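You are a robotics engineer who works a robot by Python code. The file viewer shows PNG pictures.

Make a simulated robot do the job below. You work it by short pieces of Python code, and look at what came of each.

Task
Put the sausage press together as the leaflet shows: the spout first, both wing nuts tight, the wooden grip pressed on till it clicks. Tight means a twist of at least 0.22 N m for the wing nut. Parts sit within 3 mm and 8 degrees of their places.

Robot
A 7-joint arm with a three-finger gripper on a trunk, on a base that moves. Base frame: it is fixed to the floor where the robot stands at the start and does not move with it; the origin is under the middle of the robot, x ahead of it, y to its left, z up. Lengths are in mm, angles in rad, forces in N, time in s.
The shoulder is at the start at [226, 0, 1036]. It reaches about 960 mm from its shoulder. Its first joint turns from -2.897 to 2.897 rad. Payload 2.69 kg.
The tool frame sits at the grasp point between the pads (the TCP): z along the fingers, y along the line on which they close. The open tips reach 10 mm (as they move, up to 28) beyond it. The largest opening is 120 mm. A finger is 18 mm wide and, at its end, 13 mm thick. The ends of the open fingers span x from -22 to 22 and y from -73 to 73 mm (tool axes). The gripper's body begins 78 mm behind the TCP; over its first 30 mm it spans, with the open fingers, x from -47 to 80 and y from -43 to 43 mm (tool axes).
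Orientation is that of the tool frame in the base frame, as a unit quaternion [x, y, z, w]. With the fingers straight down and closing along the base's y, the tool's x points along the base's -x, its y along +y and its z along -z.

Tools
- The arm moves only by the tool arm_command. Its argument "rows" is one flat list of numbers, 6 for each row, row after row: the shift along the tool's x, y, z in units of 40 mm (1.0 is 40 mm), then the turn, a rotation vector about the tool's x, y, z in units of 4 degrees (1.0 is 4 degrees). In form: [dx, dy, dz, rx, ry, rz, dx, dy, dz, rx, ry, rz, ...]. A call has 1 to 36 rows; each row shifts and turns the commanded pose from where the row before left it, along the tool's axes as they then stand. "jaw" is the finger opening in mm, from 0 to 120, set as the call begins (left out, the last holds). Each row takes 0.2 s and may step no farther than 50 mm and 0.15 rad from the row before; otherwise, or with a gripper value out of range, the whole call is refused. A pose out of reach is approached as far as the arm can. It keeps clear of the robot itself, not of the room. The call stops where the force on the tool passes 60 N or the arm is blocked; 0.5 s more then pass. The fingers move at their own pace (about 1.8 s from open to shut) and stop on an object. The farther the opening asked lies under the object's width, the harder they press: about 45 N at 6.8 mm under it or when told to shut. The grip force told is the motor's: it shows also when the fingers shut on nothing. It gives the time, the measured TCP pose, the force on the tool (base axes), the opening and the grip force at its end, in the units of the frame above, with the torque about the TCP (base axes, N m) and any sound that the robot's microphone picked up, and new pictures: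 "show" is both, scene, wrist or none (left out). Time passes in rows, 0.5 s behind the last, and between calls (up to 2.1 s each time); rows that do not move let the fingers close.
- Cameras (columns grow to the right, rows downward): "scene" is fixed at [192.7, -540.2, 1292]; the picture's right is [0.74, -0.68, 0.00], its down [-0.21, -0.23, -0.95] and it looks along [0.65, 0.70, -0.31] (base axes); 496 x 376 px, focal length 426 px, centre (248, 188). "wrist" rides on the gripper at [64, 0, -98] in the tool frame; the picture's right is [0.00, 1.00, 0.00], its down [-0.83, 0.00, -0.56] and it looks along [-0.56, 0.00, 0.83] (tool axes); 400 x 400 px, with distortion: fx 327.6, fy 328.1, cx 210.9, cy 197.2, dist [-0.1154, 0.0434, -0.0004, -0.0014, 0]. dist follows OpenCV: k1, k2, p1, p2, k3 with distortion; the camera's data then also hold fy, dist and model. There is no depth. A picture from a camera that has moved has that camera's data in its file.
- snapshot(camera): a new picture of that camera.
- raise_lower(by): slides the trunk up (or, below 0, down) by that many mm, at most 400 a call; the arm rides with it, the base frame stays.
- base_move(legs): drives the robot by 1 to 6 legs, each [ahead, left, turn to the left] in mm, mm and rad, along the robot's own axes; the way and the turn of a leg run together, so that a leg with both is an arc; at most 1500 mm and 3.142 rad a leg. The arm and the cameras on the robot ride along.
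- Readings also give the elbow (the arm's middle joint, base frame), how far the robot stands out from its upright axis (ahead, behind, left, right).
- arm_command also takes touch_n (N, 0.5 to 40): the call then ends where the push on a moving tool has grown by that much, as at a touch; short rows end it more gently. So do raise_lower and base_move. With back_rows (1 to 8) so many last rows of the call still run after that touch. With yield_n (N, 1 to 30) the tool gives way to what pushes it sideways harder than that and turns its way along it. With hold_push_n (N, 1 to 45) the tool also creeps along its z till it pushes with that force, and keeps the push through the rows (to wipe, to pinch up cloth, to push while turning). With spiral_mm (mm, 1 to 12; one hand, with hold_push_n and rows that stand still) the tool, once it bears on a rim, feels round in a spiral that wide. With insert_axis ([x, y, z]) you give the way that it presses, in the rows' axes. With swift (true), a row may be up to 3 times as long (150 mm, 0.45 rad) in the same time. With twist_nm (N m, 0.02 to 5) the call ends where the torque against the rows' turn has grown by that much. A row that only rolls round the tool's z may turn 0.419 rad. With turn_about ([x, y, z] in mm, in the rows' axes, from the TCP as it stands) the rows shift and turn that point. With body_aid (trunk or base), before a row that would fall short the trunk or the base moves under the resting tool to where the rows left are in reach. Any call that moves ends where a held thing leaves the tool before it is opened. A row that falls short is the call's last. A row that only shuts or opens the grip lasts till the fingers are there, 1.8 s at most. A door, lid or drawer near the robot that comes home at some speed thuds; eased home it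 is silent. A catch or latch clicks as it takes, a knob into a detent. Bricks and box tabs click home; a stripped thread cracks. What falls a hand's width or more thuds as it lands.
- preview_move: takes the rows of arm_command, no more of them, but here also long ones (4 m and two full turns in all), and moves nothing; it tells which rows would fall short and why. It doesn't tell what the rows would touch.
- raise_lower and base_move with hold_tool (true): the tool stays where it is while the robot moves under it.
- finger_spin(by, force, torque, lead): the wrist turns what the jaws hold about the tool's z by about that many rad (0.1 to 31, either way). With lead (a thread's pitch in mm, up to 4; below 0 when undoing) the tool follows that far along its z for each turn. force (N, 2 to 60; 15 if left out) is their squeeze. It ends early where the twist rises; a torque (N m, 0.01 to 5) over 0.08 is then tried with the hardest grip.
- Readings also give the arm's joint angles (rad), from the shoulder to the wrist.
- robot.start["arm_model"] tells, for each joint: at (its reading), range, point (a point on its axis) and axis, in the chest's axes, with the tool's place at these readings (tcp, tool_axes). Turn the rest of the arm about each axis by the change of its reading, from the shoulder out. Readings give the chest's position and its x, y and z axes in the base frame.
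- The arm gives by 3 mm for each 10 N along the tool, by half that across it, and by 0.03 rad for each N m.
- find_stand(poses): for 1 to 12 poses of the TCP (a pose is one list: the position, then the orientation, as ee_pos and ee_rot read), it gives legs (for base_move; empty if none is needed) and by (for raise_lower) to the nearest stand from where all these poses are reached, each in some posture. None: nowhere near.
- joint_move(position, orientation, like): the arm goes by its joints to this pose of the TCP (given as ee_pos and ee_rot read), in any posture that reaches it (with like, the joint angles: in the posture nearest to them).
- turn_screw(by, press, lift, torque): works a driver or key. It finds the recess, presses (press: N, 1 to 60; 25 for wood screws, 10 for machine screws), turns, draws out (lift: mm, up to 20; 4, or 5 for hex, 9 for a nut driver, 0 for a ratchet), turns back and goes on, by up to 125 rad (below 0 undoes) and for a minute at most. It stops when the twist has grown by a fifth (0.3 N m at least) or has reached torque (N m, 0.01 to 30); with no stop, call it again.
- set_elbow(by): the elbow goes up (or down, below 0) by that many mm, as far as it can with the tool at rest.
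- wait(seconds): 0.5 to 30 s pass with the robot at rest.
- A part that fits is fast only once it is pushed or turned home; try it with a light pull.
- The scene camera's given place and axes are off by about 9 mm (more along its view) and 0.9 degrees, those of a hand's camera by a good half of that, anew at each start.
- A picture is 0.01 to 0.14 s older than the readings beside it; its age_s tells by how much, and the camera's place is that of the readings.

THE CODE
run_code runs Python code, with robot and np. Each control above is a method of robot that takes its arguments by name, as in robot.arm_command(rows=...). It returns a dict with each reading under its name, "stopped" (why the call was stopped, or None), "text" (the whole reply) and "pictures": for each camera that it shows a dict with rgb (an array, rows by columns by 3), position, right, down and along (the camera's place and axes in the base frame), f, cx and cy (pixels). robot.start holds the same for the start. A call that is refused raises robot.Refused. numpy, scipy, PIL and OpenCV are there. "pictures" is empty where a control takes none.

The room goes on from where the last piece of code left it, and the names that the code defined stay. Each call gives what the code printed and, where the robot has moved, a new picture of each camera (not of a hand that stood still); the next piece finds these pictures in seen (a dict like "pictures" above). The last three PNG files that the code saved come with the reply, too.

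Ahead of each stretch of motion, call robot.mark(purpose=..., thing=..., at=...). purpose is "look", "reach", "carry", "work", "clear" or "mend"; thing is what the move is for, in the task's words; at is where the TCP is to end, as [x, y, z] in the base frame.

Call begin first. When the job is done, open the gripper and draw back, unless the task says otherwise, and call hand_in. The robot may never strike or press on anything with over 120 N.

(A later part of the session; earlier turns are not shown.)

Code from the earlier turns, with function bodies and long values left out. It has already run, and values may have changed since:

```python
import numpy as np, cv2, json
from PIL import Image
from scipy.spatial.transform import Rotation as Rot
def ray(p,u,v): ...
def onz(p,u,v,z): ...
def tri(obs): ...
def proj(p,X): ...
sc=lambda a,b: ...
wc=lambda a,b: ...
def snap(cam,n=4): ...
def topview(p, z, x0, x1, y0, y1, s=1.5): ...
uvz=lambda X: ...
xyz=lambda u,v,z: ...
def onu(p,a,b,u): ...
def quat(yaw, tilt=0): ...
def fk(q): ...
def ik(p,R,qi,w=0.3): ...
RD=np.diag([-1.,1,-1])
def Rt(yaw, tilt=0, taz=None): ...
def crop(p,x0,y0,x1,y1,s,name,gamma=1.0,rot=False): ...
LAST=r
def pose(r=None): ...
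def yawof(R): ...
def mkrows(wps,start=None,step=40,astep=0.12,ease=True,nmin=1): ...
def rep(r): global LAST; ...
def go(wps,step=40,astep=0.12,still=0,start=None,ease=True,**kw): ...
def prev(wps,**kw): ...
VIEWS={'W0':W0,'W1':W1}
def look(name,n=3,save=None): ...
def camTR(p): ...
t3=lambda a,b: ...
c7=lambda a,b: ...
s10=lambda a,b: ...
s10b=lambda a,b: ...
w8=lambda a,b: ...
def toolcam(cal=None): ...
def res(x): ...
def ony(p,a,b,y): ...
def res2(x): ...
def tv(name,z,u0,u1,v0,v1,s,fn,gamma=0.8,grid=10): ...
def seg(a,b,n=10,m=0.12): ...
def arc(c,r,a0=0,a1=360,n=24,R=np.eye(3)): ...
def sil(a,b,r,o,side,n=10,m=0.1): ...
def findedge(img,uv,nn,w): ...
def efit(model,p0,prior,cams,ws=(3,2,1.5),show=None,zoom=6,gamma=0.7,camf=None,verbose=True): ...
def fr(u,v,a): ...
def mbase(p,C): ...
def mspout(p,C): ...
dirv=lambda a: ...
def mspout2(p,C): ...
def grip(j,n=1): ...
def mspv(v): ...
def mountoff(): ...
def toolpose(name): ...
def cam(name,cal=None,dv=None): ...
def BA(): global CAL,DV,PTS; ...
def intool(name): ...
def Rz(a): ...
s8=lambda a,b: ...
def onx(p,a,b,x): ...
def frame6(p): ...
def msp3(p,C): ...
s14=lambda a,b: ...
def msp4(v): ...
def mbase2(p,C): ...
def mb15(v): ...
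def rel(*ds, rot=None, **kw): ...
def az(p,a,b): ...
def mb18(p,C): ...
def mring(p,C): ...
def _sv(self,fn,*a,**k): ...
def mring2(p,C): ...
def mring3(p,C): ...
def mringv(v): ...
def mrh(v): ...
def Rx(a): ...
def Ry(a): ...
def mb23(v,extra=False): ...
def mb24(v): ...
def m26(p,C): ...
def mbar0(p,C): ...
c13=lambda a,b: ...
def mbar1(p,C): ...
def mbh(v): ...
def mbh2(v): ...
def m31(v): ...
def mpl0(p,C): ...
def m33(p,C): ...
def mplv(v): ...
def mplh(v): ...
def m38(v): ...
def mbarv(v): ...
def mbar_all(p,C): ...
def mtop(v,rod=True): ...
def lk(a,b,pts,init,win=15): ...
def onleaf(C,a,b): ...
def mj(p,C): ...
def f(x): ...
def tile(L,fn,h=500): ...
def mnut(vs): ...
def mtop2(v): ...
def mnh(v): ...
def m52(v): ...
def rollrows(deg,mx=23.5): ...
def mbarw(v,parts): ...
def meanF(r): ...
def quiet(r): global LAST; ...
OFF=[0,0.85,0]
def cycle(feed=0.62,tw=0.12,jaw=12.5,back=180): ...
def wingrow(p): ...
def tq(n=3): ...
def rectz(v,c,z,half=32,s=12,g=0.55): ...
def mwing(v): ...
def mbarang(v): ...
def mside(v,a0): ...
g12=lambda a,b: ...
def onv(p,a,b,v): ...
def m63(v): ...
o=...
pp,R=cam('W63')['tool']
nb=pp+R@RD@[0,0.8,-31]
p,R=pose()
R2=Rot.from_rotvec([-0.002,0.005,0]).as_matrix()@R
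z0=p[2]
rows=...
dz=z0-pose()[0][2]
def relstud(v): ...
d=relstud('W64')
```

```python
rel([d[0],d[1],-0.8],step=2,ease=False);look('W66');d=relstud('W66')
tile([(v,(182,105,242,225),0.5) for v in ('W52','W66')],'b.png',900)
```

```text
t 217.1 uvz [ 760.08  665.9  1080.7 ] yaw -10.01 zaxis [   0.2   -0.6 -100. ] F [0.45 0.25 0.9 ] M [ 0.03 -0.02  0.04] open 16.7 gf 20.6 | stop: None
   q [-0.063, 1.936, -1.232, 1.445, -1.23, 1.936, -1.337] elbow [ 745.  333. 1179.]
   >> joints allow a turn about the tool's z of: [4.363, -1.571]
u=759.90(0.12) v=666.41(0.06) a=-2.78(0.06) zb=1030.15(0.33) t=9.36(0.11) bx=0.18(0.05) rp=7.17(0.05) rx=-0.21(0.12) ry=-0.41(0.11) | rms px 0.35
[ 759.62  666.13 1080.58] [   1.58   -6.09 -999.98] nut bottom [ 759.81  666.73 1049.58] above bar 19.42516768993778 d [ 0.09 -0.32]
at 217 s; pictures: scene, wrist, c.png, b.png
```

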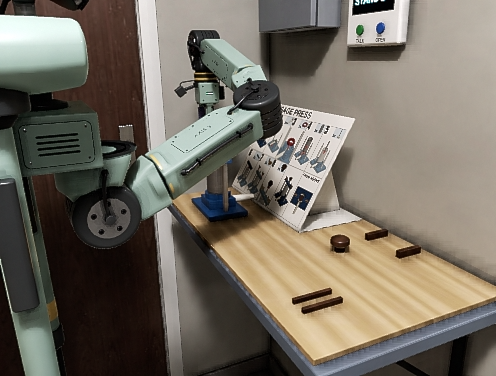

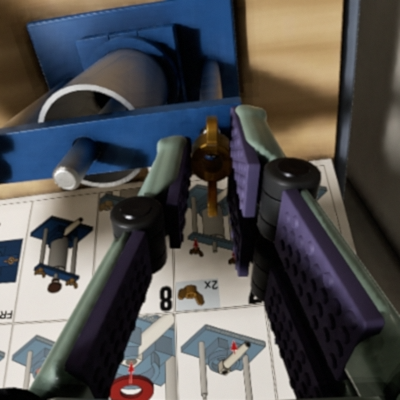

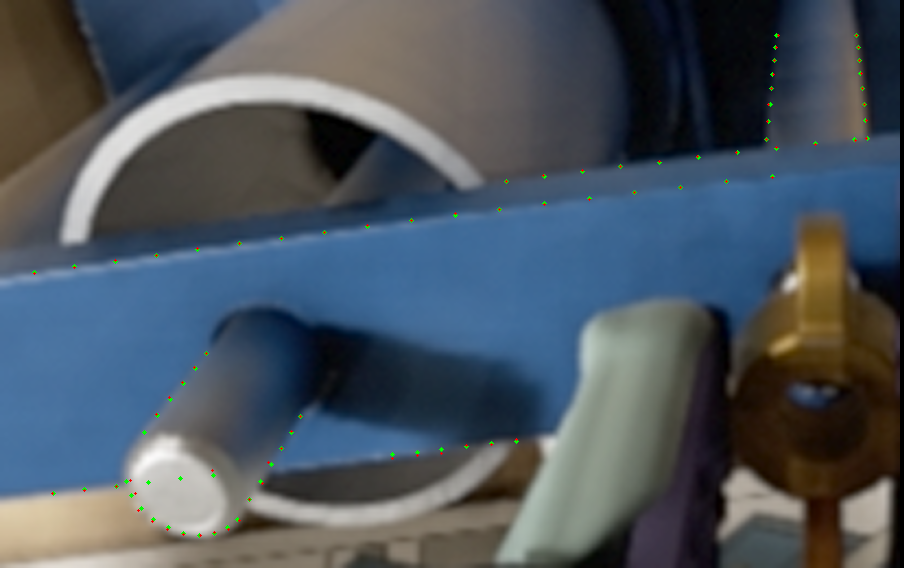

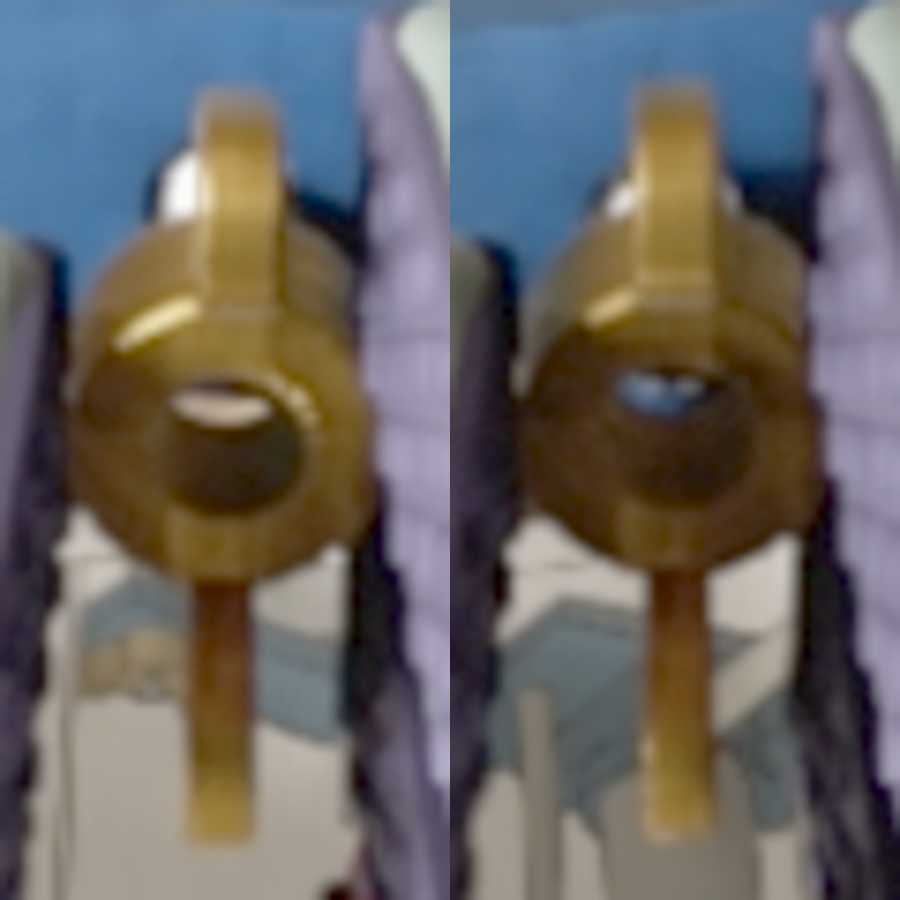

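```python
z0=pose()[0][2]
rel([0.05,-0.15,-14.5],step=1.2,ease=False,touch_n=3);dz=z0-pose()[0][2];print('went down',dz)
look('W67');tile([(v,(182,105,242,225),0.5) for v in ('W53','W67')],'b.png',900)
if 9.5<dz<14 and LAST['stopped']:
    robot.mark(purpose='work',thing='wing nut',at=list(xyz(760,666.3,1064)))
    quiet(robot.arm_command(rows=[0,0,1.4/40,0,0,0]+rollrows(225)+[0]*12,turn_about=OFF,twist_nm=0.15))
    look('W68',save='a.png')
```

```text
t 220.2 uvz [ 761.38  664.11 1068.3 ] yaw -9.89 zaxis [   0.2   -0.4 -100. ] F [ 0.19  0.38 -1.9 ] M [ 0.04  0.02 -0.04] open 16.7 gf 19.9 | stop: stopped in row 13: the force on the tool changed by as much as was asked; the commanded pose now lies on the row's line, as far along as the tool got
   q [-0.054, 1.92, -1.241, 1.47, -1.239, 1.92, -1.33] elbow [ 748.  331. 1174.]
   >> joints allow a turn about the tool's z of: [4.363, -1.571]
   >> stopped in row 13: the force on the tool changed by as much as was asked; the commanded pose now lies on the row's line, as far along as the tool got
went down 12.400000000000091
t 222.9 [ 761.15  665.51 1068.4 ] yaw 124.9 F [-0.67 -1.25 -5.69] M [0.01 0.04 0.01] open 16.0 20.0 j7 2.543
at 223 s; pictures: scene, wrist, b.png, a.png
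```

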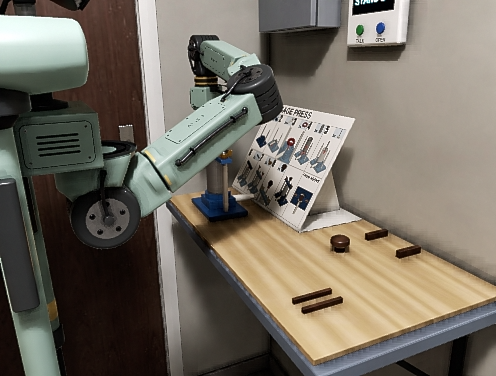

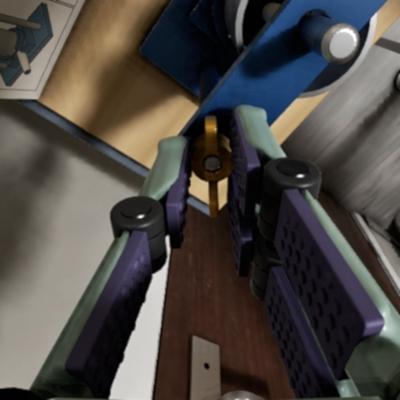

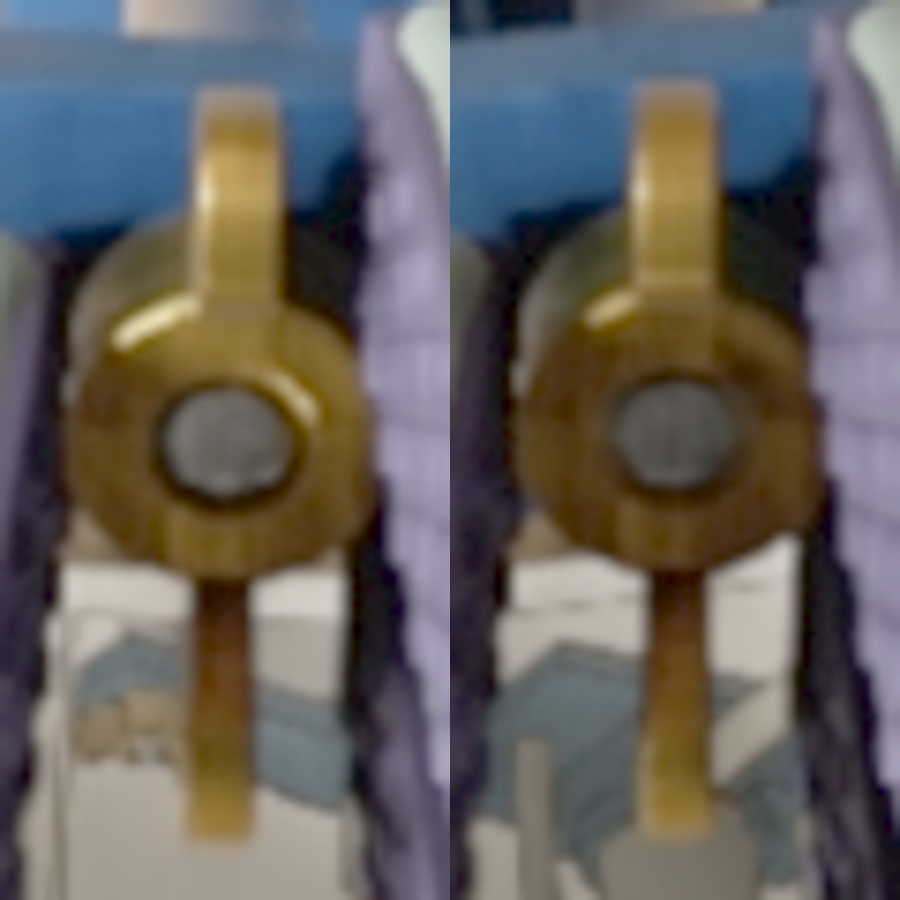

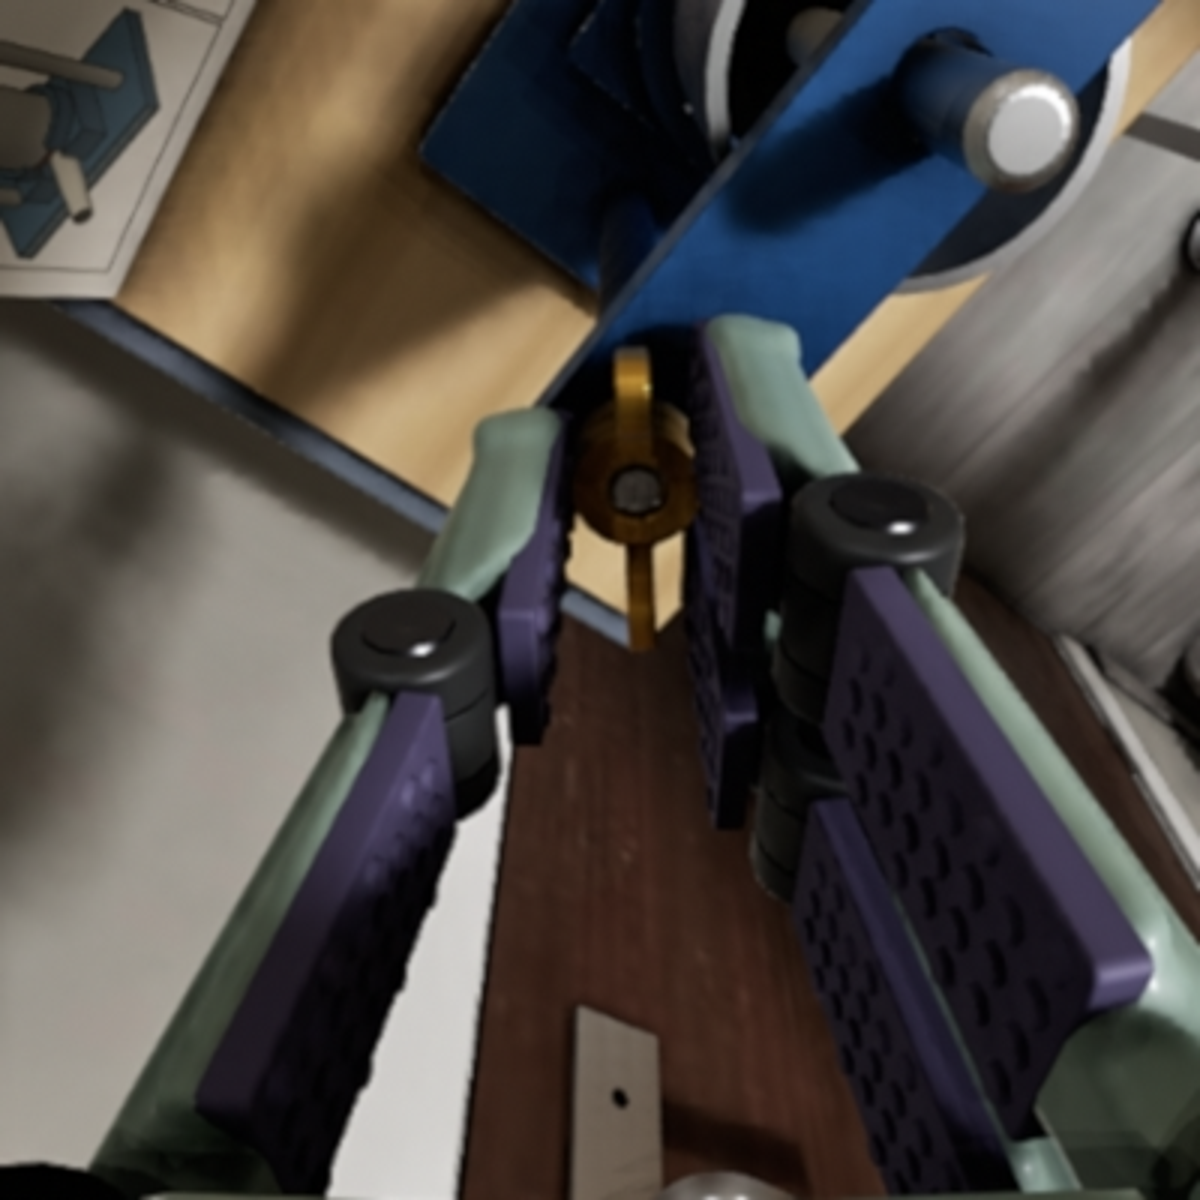

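```python
def cycle(feed=0.62,tw=0.1,jaw=12.5,back=180,mx=23.5):
    p,R=pose();F=meanF(LAST)
    c=np.clip(F*[0.1,0.1,0.2],-0.6,0.6);c[2]=np.clip(c[2],-0.6,0.6)-feed
    sh=R.T@c
    quiet(robot.arm_command(rows=[0]*6+rollrows(-back)+[float(x) for x in Rz(back)@sh/40]+[0,0,0],jaw=46,turn_about=OFF))
    if LAST['stopped']: return False
    quiet(robot.arm_command(rows=[0]*6+rollrows(back,mx)+[0]*12,jaw=jaw,turn_about=OFF,twist_nm=tw))
    return not LAST['stopped']
for i in range(8):
    ok=cycle(feed=1.1 if i==0 else 0.7,mx=23.5 if i<5 else 13,tw=0.11)
    p_=snap('wrist',2);VIEWS['c%d'%i]=p_
    if not ok: break
look('W69',save='a.png');tile([('c%d'%k,(182,105,242,225),0.5) for k in range(i+1)],'b.png',600)
```

```text
t 226.4 [ 759.37  665.15 1068.7 ] yaw -54.9 F [ 0.09 -0.29 -0.3 ] M [ 0.01  0.03 -0.01] open 46.1 0.2 j7 -0.548  
t 229.5 [ 760.61  665.55 1067.3 ] yaw 125.1 F [-1.69  0.36  0.22] M [-0.01 -0.04  0.03] open 16.1 20.8 j7 2.527  
t 232.5 [ 757.93  663.75 1069.  ] yaw -54.7 F [-0.35 -0.22 -0.4 ] M [ 0.02  0.01 -0.05] open 46.5 0.1 j7 -0.545  
t 235.5 [ 759.35  666.2  1068.1 ] yaw 124.9 F [ 1.71 -0.64  0.39] M [ 0.04 -0.01  0.03] open 16.5 17.0 j7 2.536  
t 238.4 [ 758.56  666.05 1066.6 ] yaw -54.8 F [-0.47  0.48 -0.5 ] M [ 0.01 -0.02  0.01] open 45.7 0.2 j7 -0.541  
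t 241.4 [ 760.44  664.76 1066.2 ] yaw 125.2 F [-0.07 -0.1   0.16] M [-0.04  0.02 -0.01] open 15.9 17.3 j7 2.531  
t 244.3 [ 759.38  665.47 1067.7 ] yaw -54.7 F [ 0.56 -0.45 -0.9 ] M [-0.01  0.04  0.  ] open 45.6 0.0 j7 -0.545  
t 247.3 [ 761.68  665.47 1066.8 ] yaw 125.1 F [-0.51  0.14  0.25] M [ 0.01 -0.03  0.  ] open 16.7 17.1 j7 2.538  
t 250.3 [ 759.43  664.96 1065.  ] yaw -54.5 F [ 0.35 -0.1   0.  ] M [-0.02 -0.02  0.03] open 45.6 0.1 j7 -0.543  
t 253.2 [ 759.64  666.29 1065.1 ] yaw 125.0 F [-2.22  0.75 -0.06] M [ 0.02  0.02 -0.01] open 16.3 17.2 j7 2.532  
t 256.1 [ 760.76  665.07 1064.8 ] yaw -54.6 F [-0.8  -0.78  0.  ] M [-0.02  0.04  0.  ] open 45.6 0.0 j7 -0.543  
t 260.3 [ 760.17  665.62 1063.7 ] yaw 125.1 F [ 0.05 -1.09  0.14] M [ 0.04 -0.03  0.  ] open 16.2 17.1 j7 2.546  
t 263.2 [ 758.36  665.04 1064.8 ] yaw -54.8 F [ 0.   0.  -0.2] M [-0.02 -0.01  0.  ] open 45.9 0.0 j7 -0.538  
t 267.2 [ 760.12  666.44 1063.8 ] yaw 149.0 F [ 0.62 -0.64  0.  ] M [ 0.01  0.01 -0.05] open 16.1 21.1 j7 2.124 stopped in row 14: the torque grew by the amount asked; the commanded pose is now the measured one
at 267 s; pictures: scene, wrist, a.png, b.png
```

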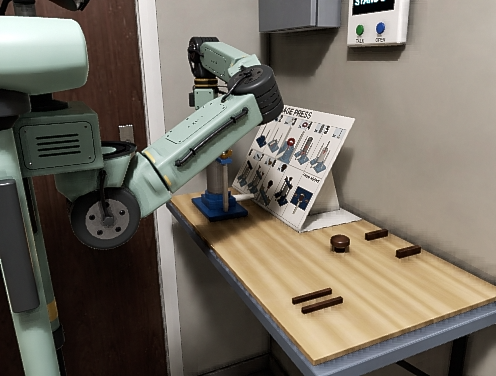

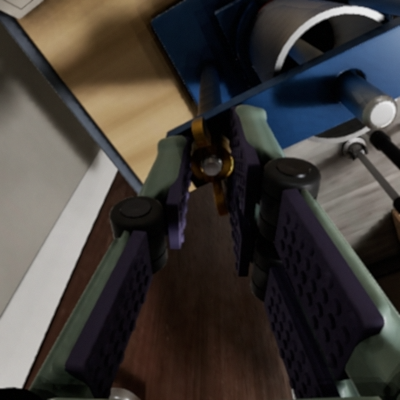

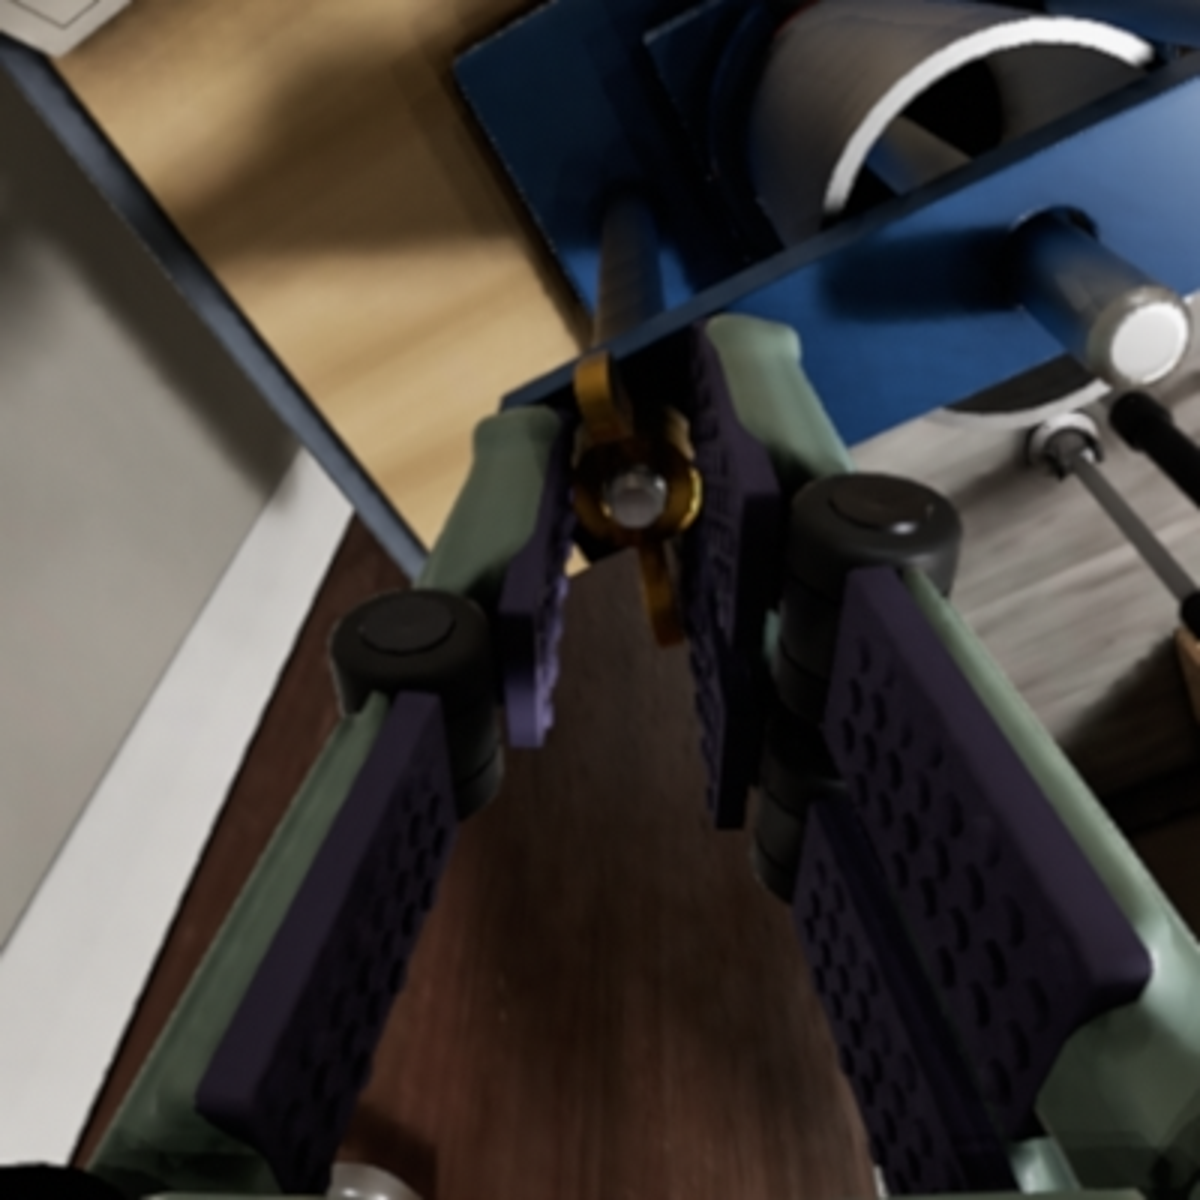

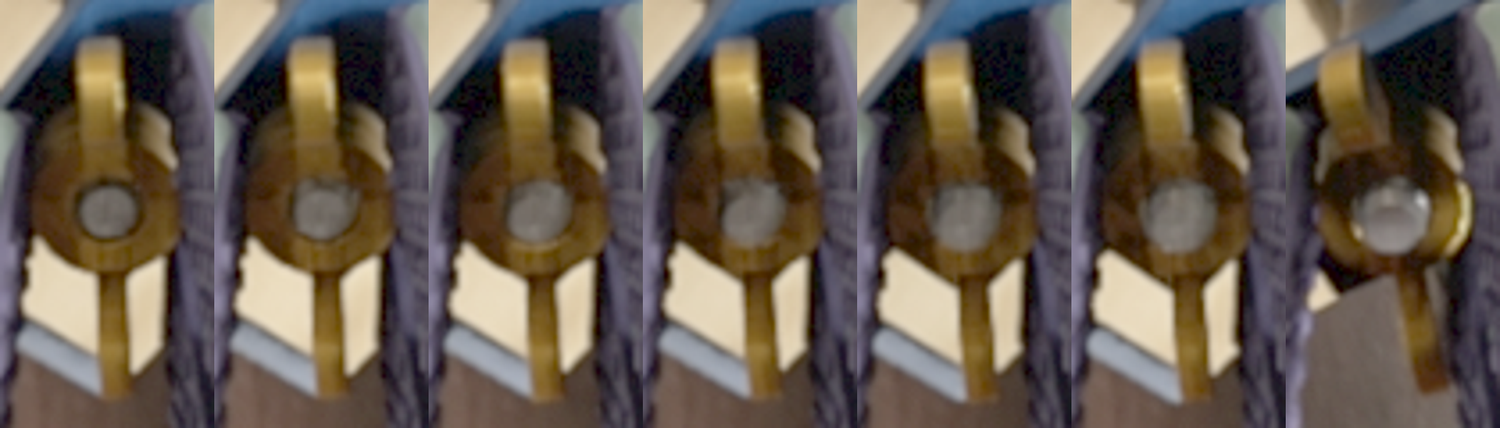

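```python
import inspect
robot.mark(purpose="work",thing="left wing nut",at=list(xyz(760.1,666.4,1063.8)))
quiet(robot.arm_command(rows=[0]*6+rollrows(4,1.0)+[0]*12,jaw=4,turn_about=OFF,twist_nm=0.42))
for i in range(8):
    m=uvz(LAST['torque'])[2]
    if LAST['stopped'] or abs(m)>0.36: break
    d=1.5 if abs(m)<0.25 else 1.0
    quiet(robot.arm_command(rows=rollrows(d,1)+[0]*6,turn_about=OFF,twist_nm=0.3))
print(LAST['text'])
```

```text
t 269.1 [ 760.12  666.44 1063.7 ] yaw 145.7 F [-1.48 -1.04 -5.67] M [-0.03  0.    0.12] open 16.1 44.9 j7 2.18  
t 269.7 [ 760.21  666.47 1063.7 ] yaw 144.3 F [-1.19 -1.53 -6.1 ] M [0.   0.05 0.13] open 16.1 44.9 j7 2.203  
t 270.4 [ 760.21  666.47 1063.7 ] yaw 142.9 F [-0.24 -1.23 -6.  ] M [-0.05 -0.01  0.18] open 16.1 44.3 j7 2.227  
t 271.1 [ 760.21  666.47 1063.7 ] yaw 141.4 F [-1.78 -0.99 -6.  ] M [-0.   -0.03  0.16] open 16.1 44.3 j7 2.25  
t 271.8 [ 760.31  666.5  1063.7 ] yaw 139.9 F [-1.5  -1.21 -6.8 ] M [-0.01 -0.07  0.18] open 16.1 44.7 j7 2.274  
t 272.5 [ 760.34  666.41 1063.7 ] yaw 138.4 F [-1.54 -1.43 -6.1 ] M [ 0.04 -0.08  0.25] open 16.1 44.6 j7 2.299  
t 273.1 [ 760.24  666.38 1063.7 ] yaw 137.4 F [-2.19 -0.7  -6.8 ] M [ 0.02 -0.    0.24] open 16.1 45.0 j7 2.332  
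t 273.8 [ 760.34  666.41 1063.7 ] yaw 136.1 F [-1.5 -0.9 -6.1] M [ 0.18 -0.11  0.27] open 16.1 45.1 j7 2.353  
t 274.3 [ 760.37  666.31 1063.7 ] yaw 135.0 F [-1.02 -0.75 -5.4 ] M [ 0.02 -0.04  0.33] open 16.1 45.0 j7 2.37  
clock: 274.3
ee_pos: [926.6, 404.4, 1063.7]
ee_rot: [0.854, -0.52, 0.0, -0.001]
wrist_force: [-1.2, -0.4, -5.4]
torque: [0.01, -0.05, 0.33]
opening: 16.1
grip_force: 45.0
joint angles: [-0.014, 2.049, -1.382, 1.477, -1.103, 1.782, 2.37]
elbow: [792.7, 79.9, 1210.1]
joints allow a turn about the tool's z of: [0.698, -5.411]
trunk travel left (down, up): [-615.0, -2.0]
robot x, y, heading: [267.6, 207.8, -0.312]
stands out: [639.0, 306.0, 436.0, 306.0]
chest position: [386.6, 169.1, 1037.6]
chest axes: [[0.9523, -0.3051, -0.0003], [0.3051, 0.9523, -0.0001], [0.0003, 0.0, 1.0]]
at 274 s; pictures: scene, wrist
```

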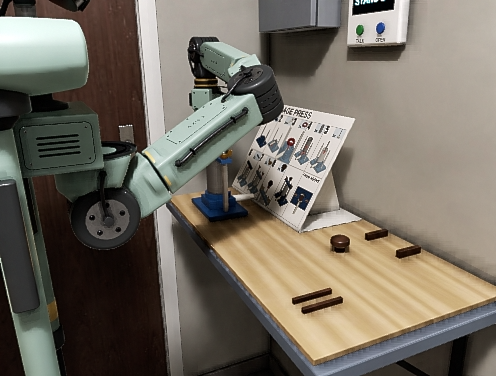

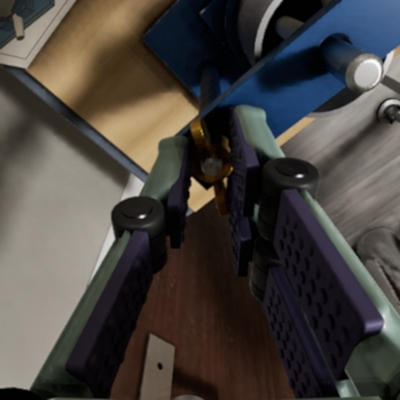

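```python
a=look('W70',save='/tmp/a.png')
for i in range(4):
    quiet(robot.arm_command(rows=rollrows(1.0,1)+[0]*12,turn_about=OFF,twist_nm=0.25))
    m=uvz(LAST['torque'])[2]
    if LAST['stopped'] or abs(m)>0.42: break
quiet(robot.wait(seconds=0.5))
b=look('W71')
im=np.hstack([cv2.resize(p['rgb'][90:240,140:290],(600,600),interpolation=cv2.INTER_CUBIC) for p in (a,b)])
im=(255*(im/255.)**0.6).astype(np.uint8)
Image.fromarray(im).save('/tmp/a.png')
```

```text
t 275.0 [ 760.37  666.31 1063.7 ] yaw 133.9 F [-0.53 -1.26 -5.91] M [-0.03 -0.01  0.26] open 16.1 44.4 j7 2.388  
t 275.7 [ 760.37  666.31 1063.7 ] yaw 132.8 F [-1.76 -1.13 -6.21] M [-0.05  0.02  0.28] open 16.1 44.3 j7 2.405  
t 276.4 [ 760.37  666.31 1063.7 ] yaw 132.1 F [-1.18 -1.77 -6.05] M [ 0.19 -0.08  0.32] open 16.1 44.5 j7 2.416  
t 277.1 [ 760.37  666.31 1063.8 ] yaw 131.1 F [-0.75 -1.24 -6.23] M [0.02 0.01 0.27] open 16.1 44.5 j7 2.433  
t 277.6 [ 760.37  666.31 1063.8 ] yaw 131.1 F [-0.99 -1.23 -5.82] M [-0.04 -0.07  0.23] open 16.1 45.3 j7 2.435
at 278 s; pictures: scene, wrist, a.png
```

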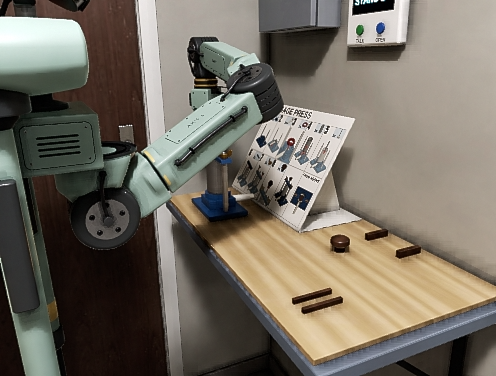

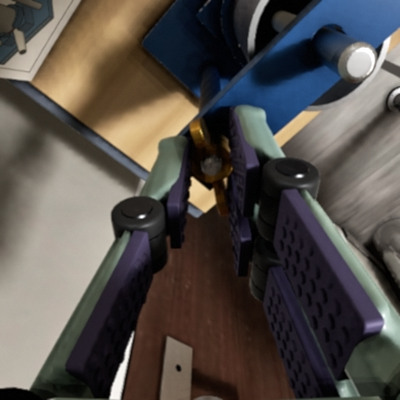

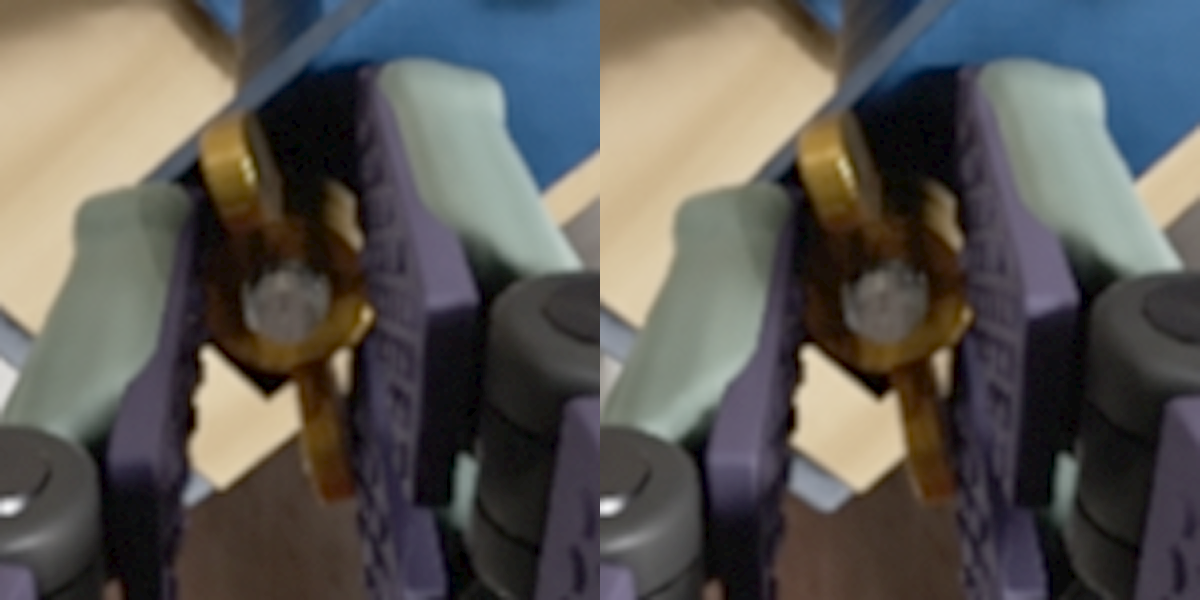

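```python
def orth(name,z,c,half=90,sc=4):
    c_=cam(name)
    us=np.arange(-half,half,1/sc)
    U,V=np.meshgrid(c[0]-us,c[1]-us,indexing='ij')
    P=np.stack([U.ravel(),V.ravel(),np.full(U.size,z)],1)
    uv=proj(c_,P).reshape(U.shape+(2,)).astype(np.float32)
    return cv2.remap(VIEWS[name]['rgb'],uv[...,0],uv[...,1],cv2.INTER_CUBIC)
try:
    ims=[orth(n,1030.5,(756,640),75) for n in ('W69','W70','W71')]
    Image.fromarray((255*(np.hstack(ims)/255.)**0.7).astype(np.uint8)).save('/tmp/a.png')
except Exception as e: print('err',e)
```

```text
at 278 s; pictures: a.png
```

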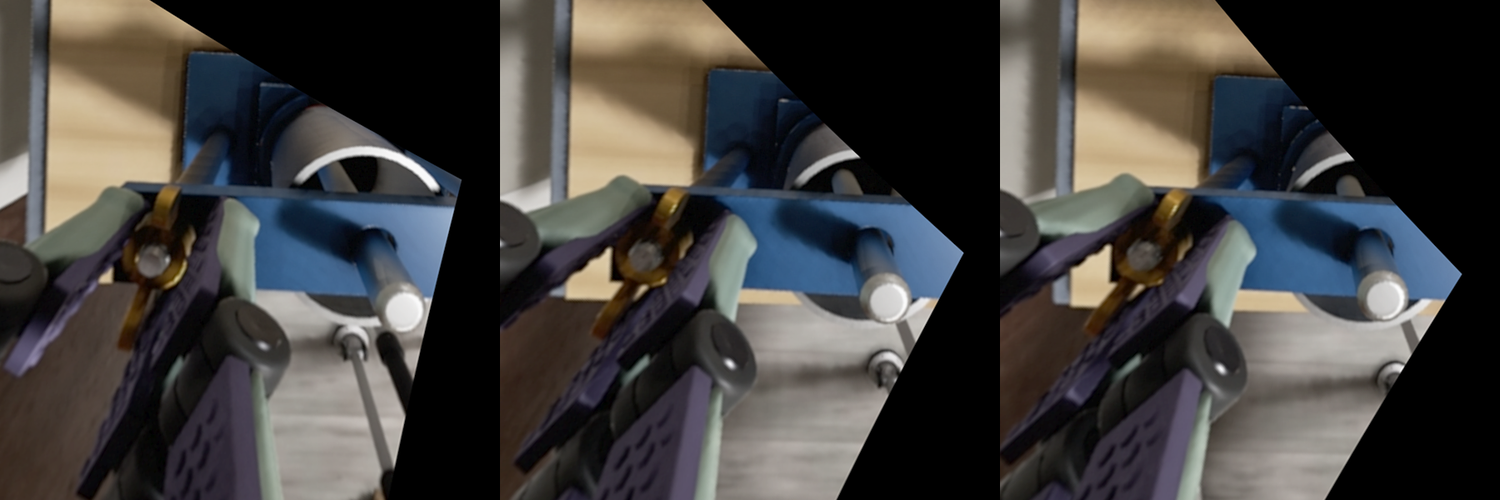

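```python
hist=[]
for i in range(7):
    quiet(robot.arm_command(rows=rollrows(3.0,1.5)+[0]*6,turn_about=OFF,twist_nm=0.2))
    m=uvz(LAST['torque'])[2];hist.append(m)
    if LAST['stopped'] or m>0.42 or (len(hist)>1 and np.mean(hist[-2:])>0.37): break
print(hist)
print(LAST['text'])
```

```text
t 278.5 [ 760.34  666.41 1063.8 ] yaw 129.4 F [-0.41 -0.03 -0.5 ] M [-0.05 -0.1  -0.17] open 16.1 44.9 j7 2.463 stopped in row 3: the torque grew by the amount asked; the commanded pose is now the measured one 
[np.float64(-0.17)]
clock: 278.5
ee_pos: [926.6, 404.5, 1063.8]
ee_rot: [0.828, -0.561, 0.003, -0.002]
wrist_force: [-0.4, 0.1, -0.5]
torque: [-0.08, -0.08, -0.17]
opening: 16.1
grip_force: 44.9
joint angles: [-0.01, 2.063, -1.396, 1.48, -1.094, 1.766, 2.463]
elbow: [792.3, 79.6, 1214.7]
joints allow a turn about the tool's z of: [0.524, -5.411]
trunk travel left (down, up): [-614.0, -1.0]
robot x, y, heading: [267.6, 207.8, -0.312]
stands out: [633.0, 306.0, 435.0, 306.0]
chest position: [386.4, 169.0, 1037.7]
chest axes: [[0.9523, -0.3051, 0.0], [0.3051, 0.9523, 0.0], [0.0, 0.0, 1.0]]
stopped in row 3: the torque grew by the amount asked; the commanded pose is now the measured one
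at 279 s; pictures: scene, wrist
```

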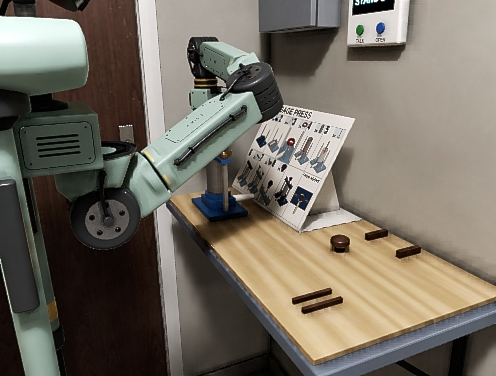

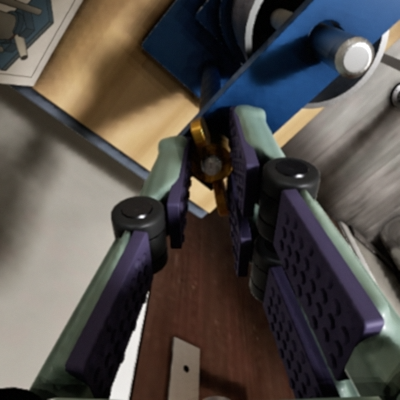

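```python
hist=[]
quiet(robot.arm_command(rows=rollrows(3.0,0.75)+[0]*6,turn_about=OFF,twist_nm=0.7))
for i in range(6):
    m=uvz(LAST['torque'])[2];hist.append(m)
    if LAST['stopped'] or m>0.43 or (len(hist)>1 and np.mean(hist[-2:])>0.37): break
    quiet(robot.arm_command(rows=rollrows(1.5,0.5)+[0]*6,turn_about=OFF,twist_nm=max(0.15,0.58-m)))
print(np.round(hist,2))
b=look('W72')
im=np.hstack([cv2.resize(p['rgb'][90:240,140:290],(600,600),interpolation=cv2.INTER_CUBIC) for p in (VIEWS['W71'],b)])
Image.fromarray((255*(im/255.)**0.6).astype(np.uint8)).save('/tmp/a.png')
```

```text
t 280.5 [ 760.27  666.28 1063.8 ] yaw 127.3 F [-1.07 -2.23 -4.2 ] M [ 0.21 -0.14  0.28] open 16.1 44.4 j7 2.498  
t 281.8 [ 760.3   666.18 1063.8 ] yaw 125.9 F [-2.38 -0.44 -6.  ] M [-0.13 -0.13  0.37] open 16.1 44.7 j7 2.522  
t 283.1 [ 760.3   666.18 1063.8 ] yaw 124.5 F [-2.2  -1.33 -5.5 ] M [-0.12 -0.09  0.45] open 16.1 44.7 j7 2.545  
[0.28 0.37 0.45]
at 283 s; pictures: scene, wrist, a.png
```

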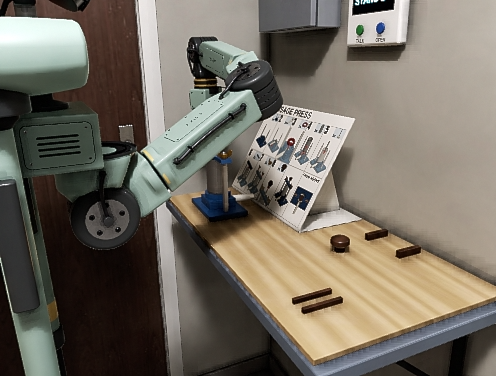

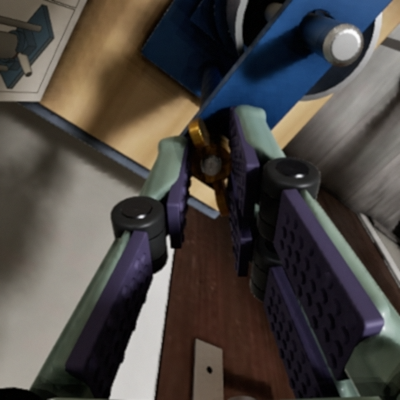

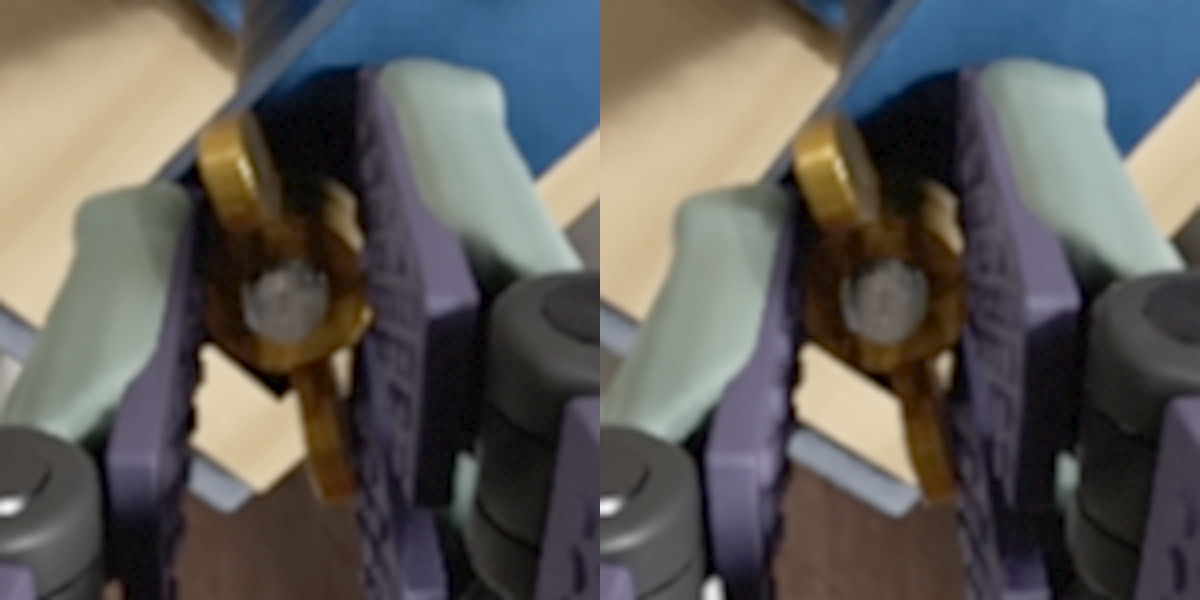

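```python
quiet(robot.wait(seconds=0.5));quiet(robot.wait(seconds=0.5))
ims=[orth(n,1030.5,(756,640),75) for n in ('W70','W71','W72')]
Image.fromarray((255*(np.hstack(ims)/255.)**0.7).astype(np.uint8)).save('/tmp/a.png')
```

```text
t 283.6 [ 760.3   666.18 1063.9 ] yaw 124.3 F [-2.01 -1.22 -5.59] M [-0.1  -0.08  0.32] open 16.1 44.6 j7 2.548  
t 284.1 [ 760.3   666.18 1063.9 ] yaw 124.3 F [-1.75 -1.72 -5.88] M [-0.19 -0.11  0.24] open 16.1 44.5 j7 2.55
at 284 s; pictures: scene, wrist, a.png
```

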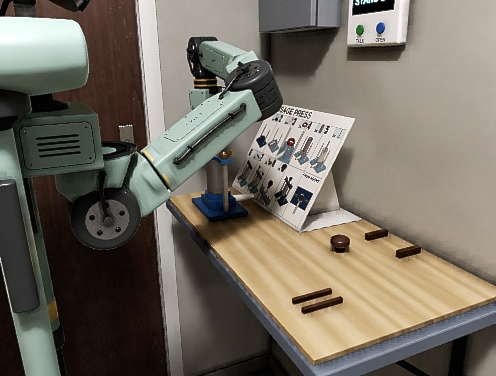

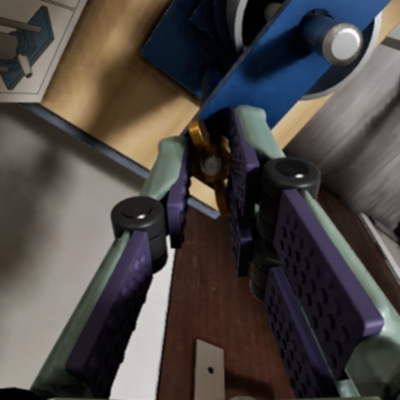

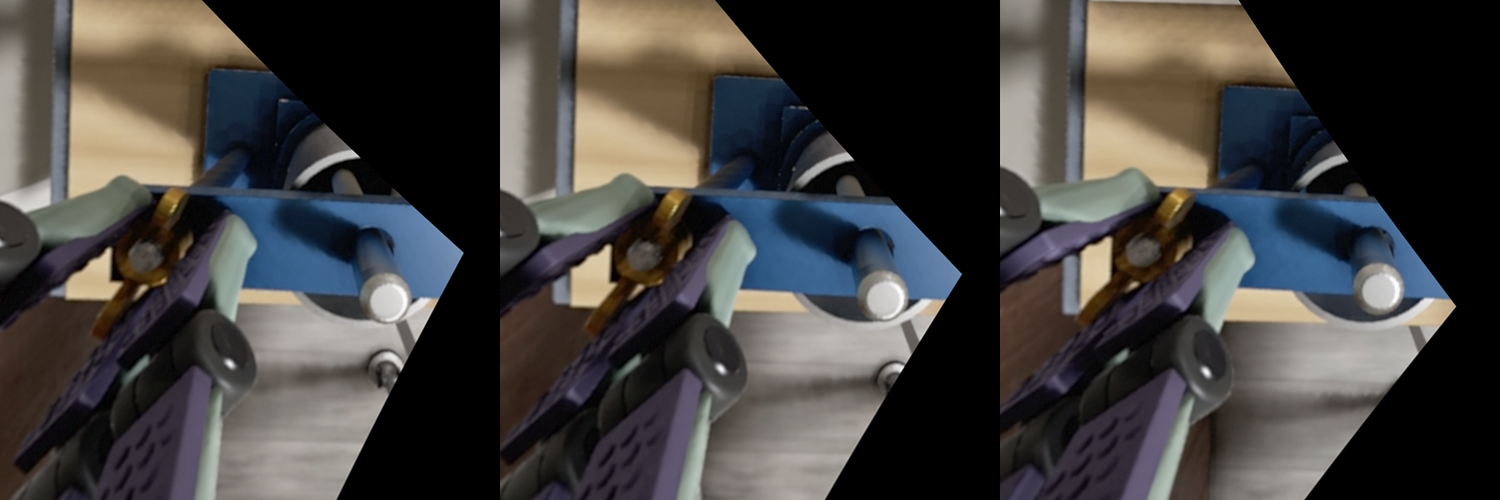

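```python
quiet(robot.arm_command(rows=rollrows(6,0.6)+[0]*6,turn_about=OFF,twist_nm=0.33))
ms=[uvz(LAST['torque'])[2]]
if not LAST['stopped']:
    for i in range(2):
        quiet(robot.wait(seconds=0.5));ms.append(uvz(LAST['torque'])[2])
print(ms);print(LAST['text'])
b=look('W73')
im=np.hstack([cv2.resize(p['rgb'][90:240,140:290],(600,600),interpolation=cv2.INTER_CUBIC) for p in (VIEWS['W72'],b)])
Image.fromarray((255*(im/255.)**0.6).astype(np.uint8)).save('/tmp/a.png')
```

```text
t 287.2 [ 760.3   666.18 1063.9 ] yaw 120.4 F [-1.34 -1.06  0.2 ] M [ 0.08 -0.09  0.19] open 16.4 44.4 j7 2.613 stopped in row 9: the torque grew by the amount asked; the commanded pose is now the measured one 
[np.float64(0.19)]
clock: 287.2
ee_pos: [926.5, 404.3, 1063.9]
ee_rot: [0.781, -0.624, 0.007, -0.002]
wrist_force: [-1.6, -0.6, 0.2]
torque: [0.05, -0.11, 0.19]
opening: 16.4
grip_force: 44.4
joint angles: [-0.005, 2.086, -1.417, 1.484, -1.075, 1.747, 2.613]
elbow: [790.8, 79.0, 1219.6]
joints allow a turn about the tool's z of: [0.349, -5.585]
trunk travel left (down, up): [-614.0, -1.0]
robot x, y, heading: [267.6, 207.8, -0.312]
stands out: [629.0, 306.0, 437.0, 306.0]
chest position: [386.4, 169.0, 1037.8]
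chest axes: [[0.9523, -0.3052, 0.0], [0.3052, 0.9523, 0.0], [0.0, 0.0, 1.0]]
stopped in row 9: the torque grew by the amount asked; the commanded pose is now the measured one
at 287 s; pictures: scene, wrist, a.png
```

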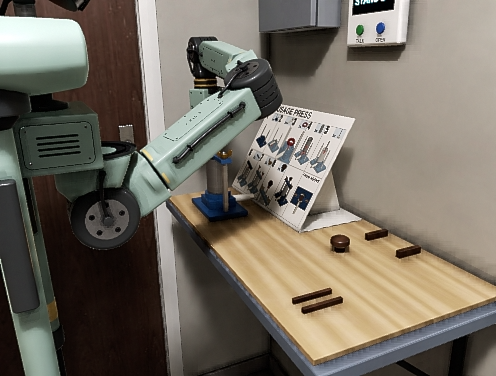

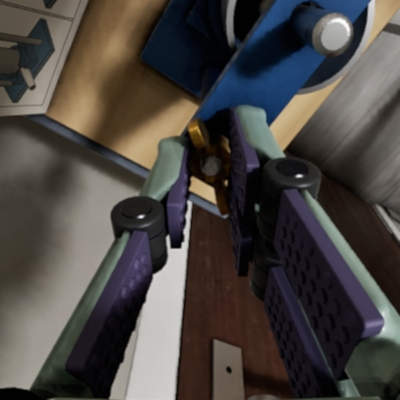

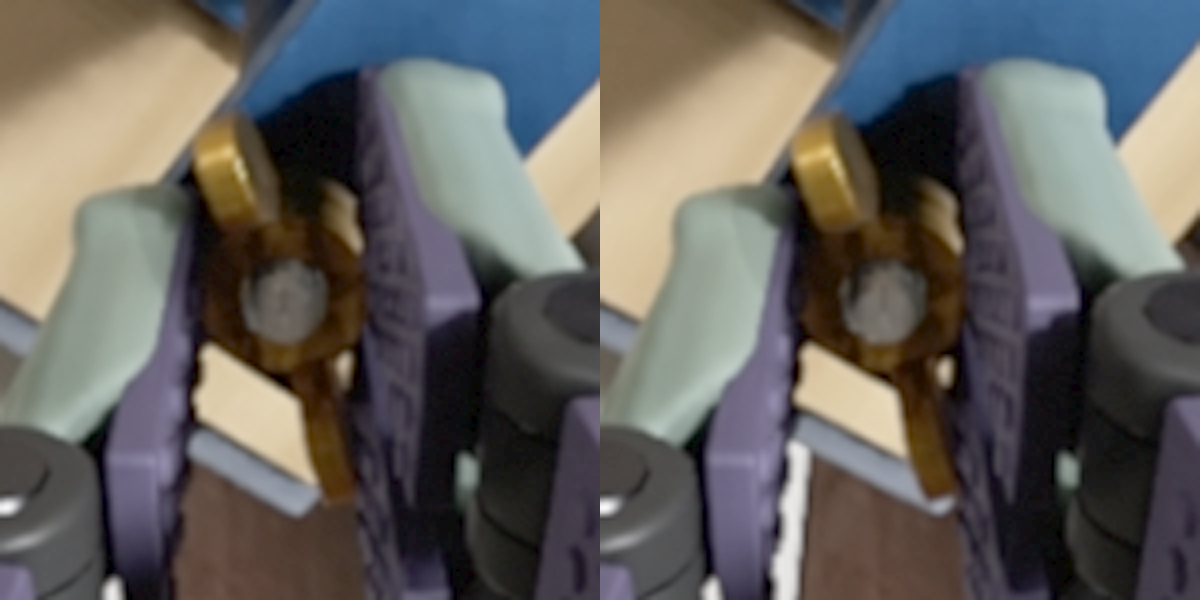

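```python
p,R=pose()
tgt=np.array([753.8,542.2,1083.])
robot.mark(purpose="reach",thing="right wing nut",at=list(xyz(753.8,542.2,1064.5)))
R1=Rt(124);R2=Rt(144)
rows=[0]*6+mkrows([(p+[0,0,22],R1),(p+[-0.5,-10,38],Rt(127)),(np.array([756.5,603,1106.]),Rt(136)),(np.array([754.2,552,1101.]),Rt(143)),(tgt+[0,0,8],R2),(tgt,R2)],step=22)+[0]*6
rep(robot.arm_command(rows=rows,jaw=36))
look('W74',save='/tmp/a.png');
```

```text
t 290.9 uvz [ 753.61  542.11 1083.  ] yaw 143.65 zaxis [  -0.4    0.1 -100. ] F [ 0.78 -0.8   0.7 ] M [-0.   -0.02  0.  ] open 36.0 gf 0.1 | stop: None
   q [0.353, 2.019, -1.164, 1.766, -1.03, 1.836, 2.215] elbow [ 726.  199. 1204.]
   >> joints allow a turn about the tool's z of: [0.873, -5.236]
at 291 s; pictures: scene, wrist, a.png
```

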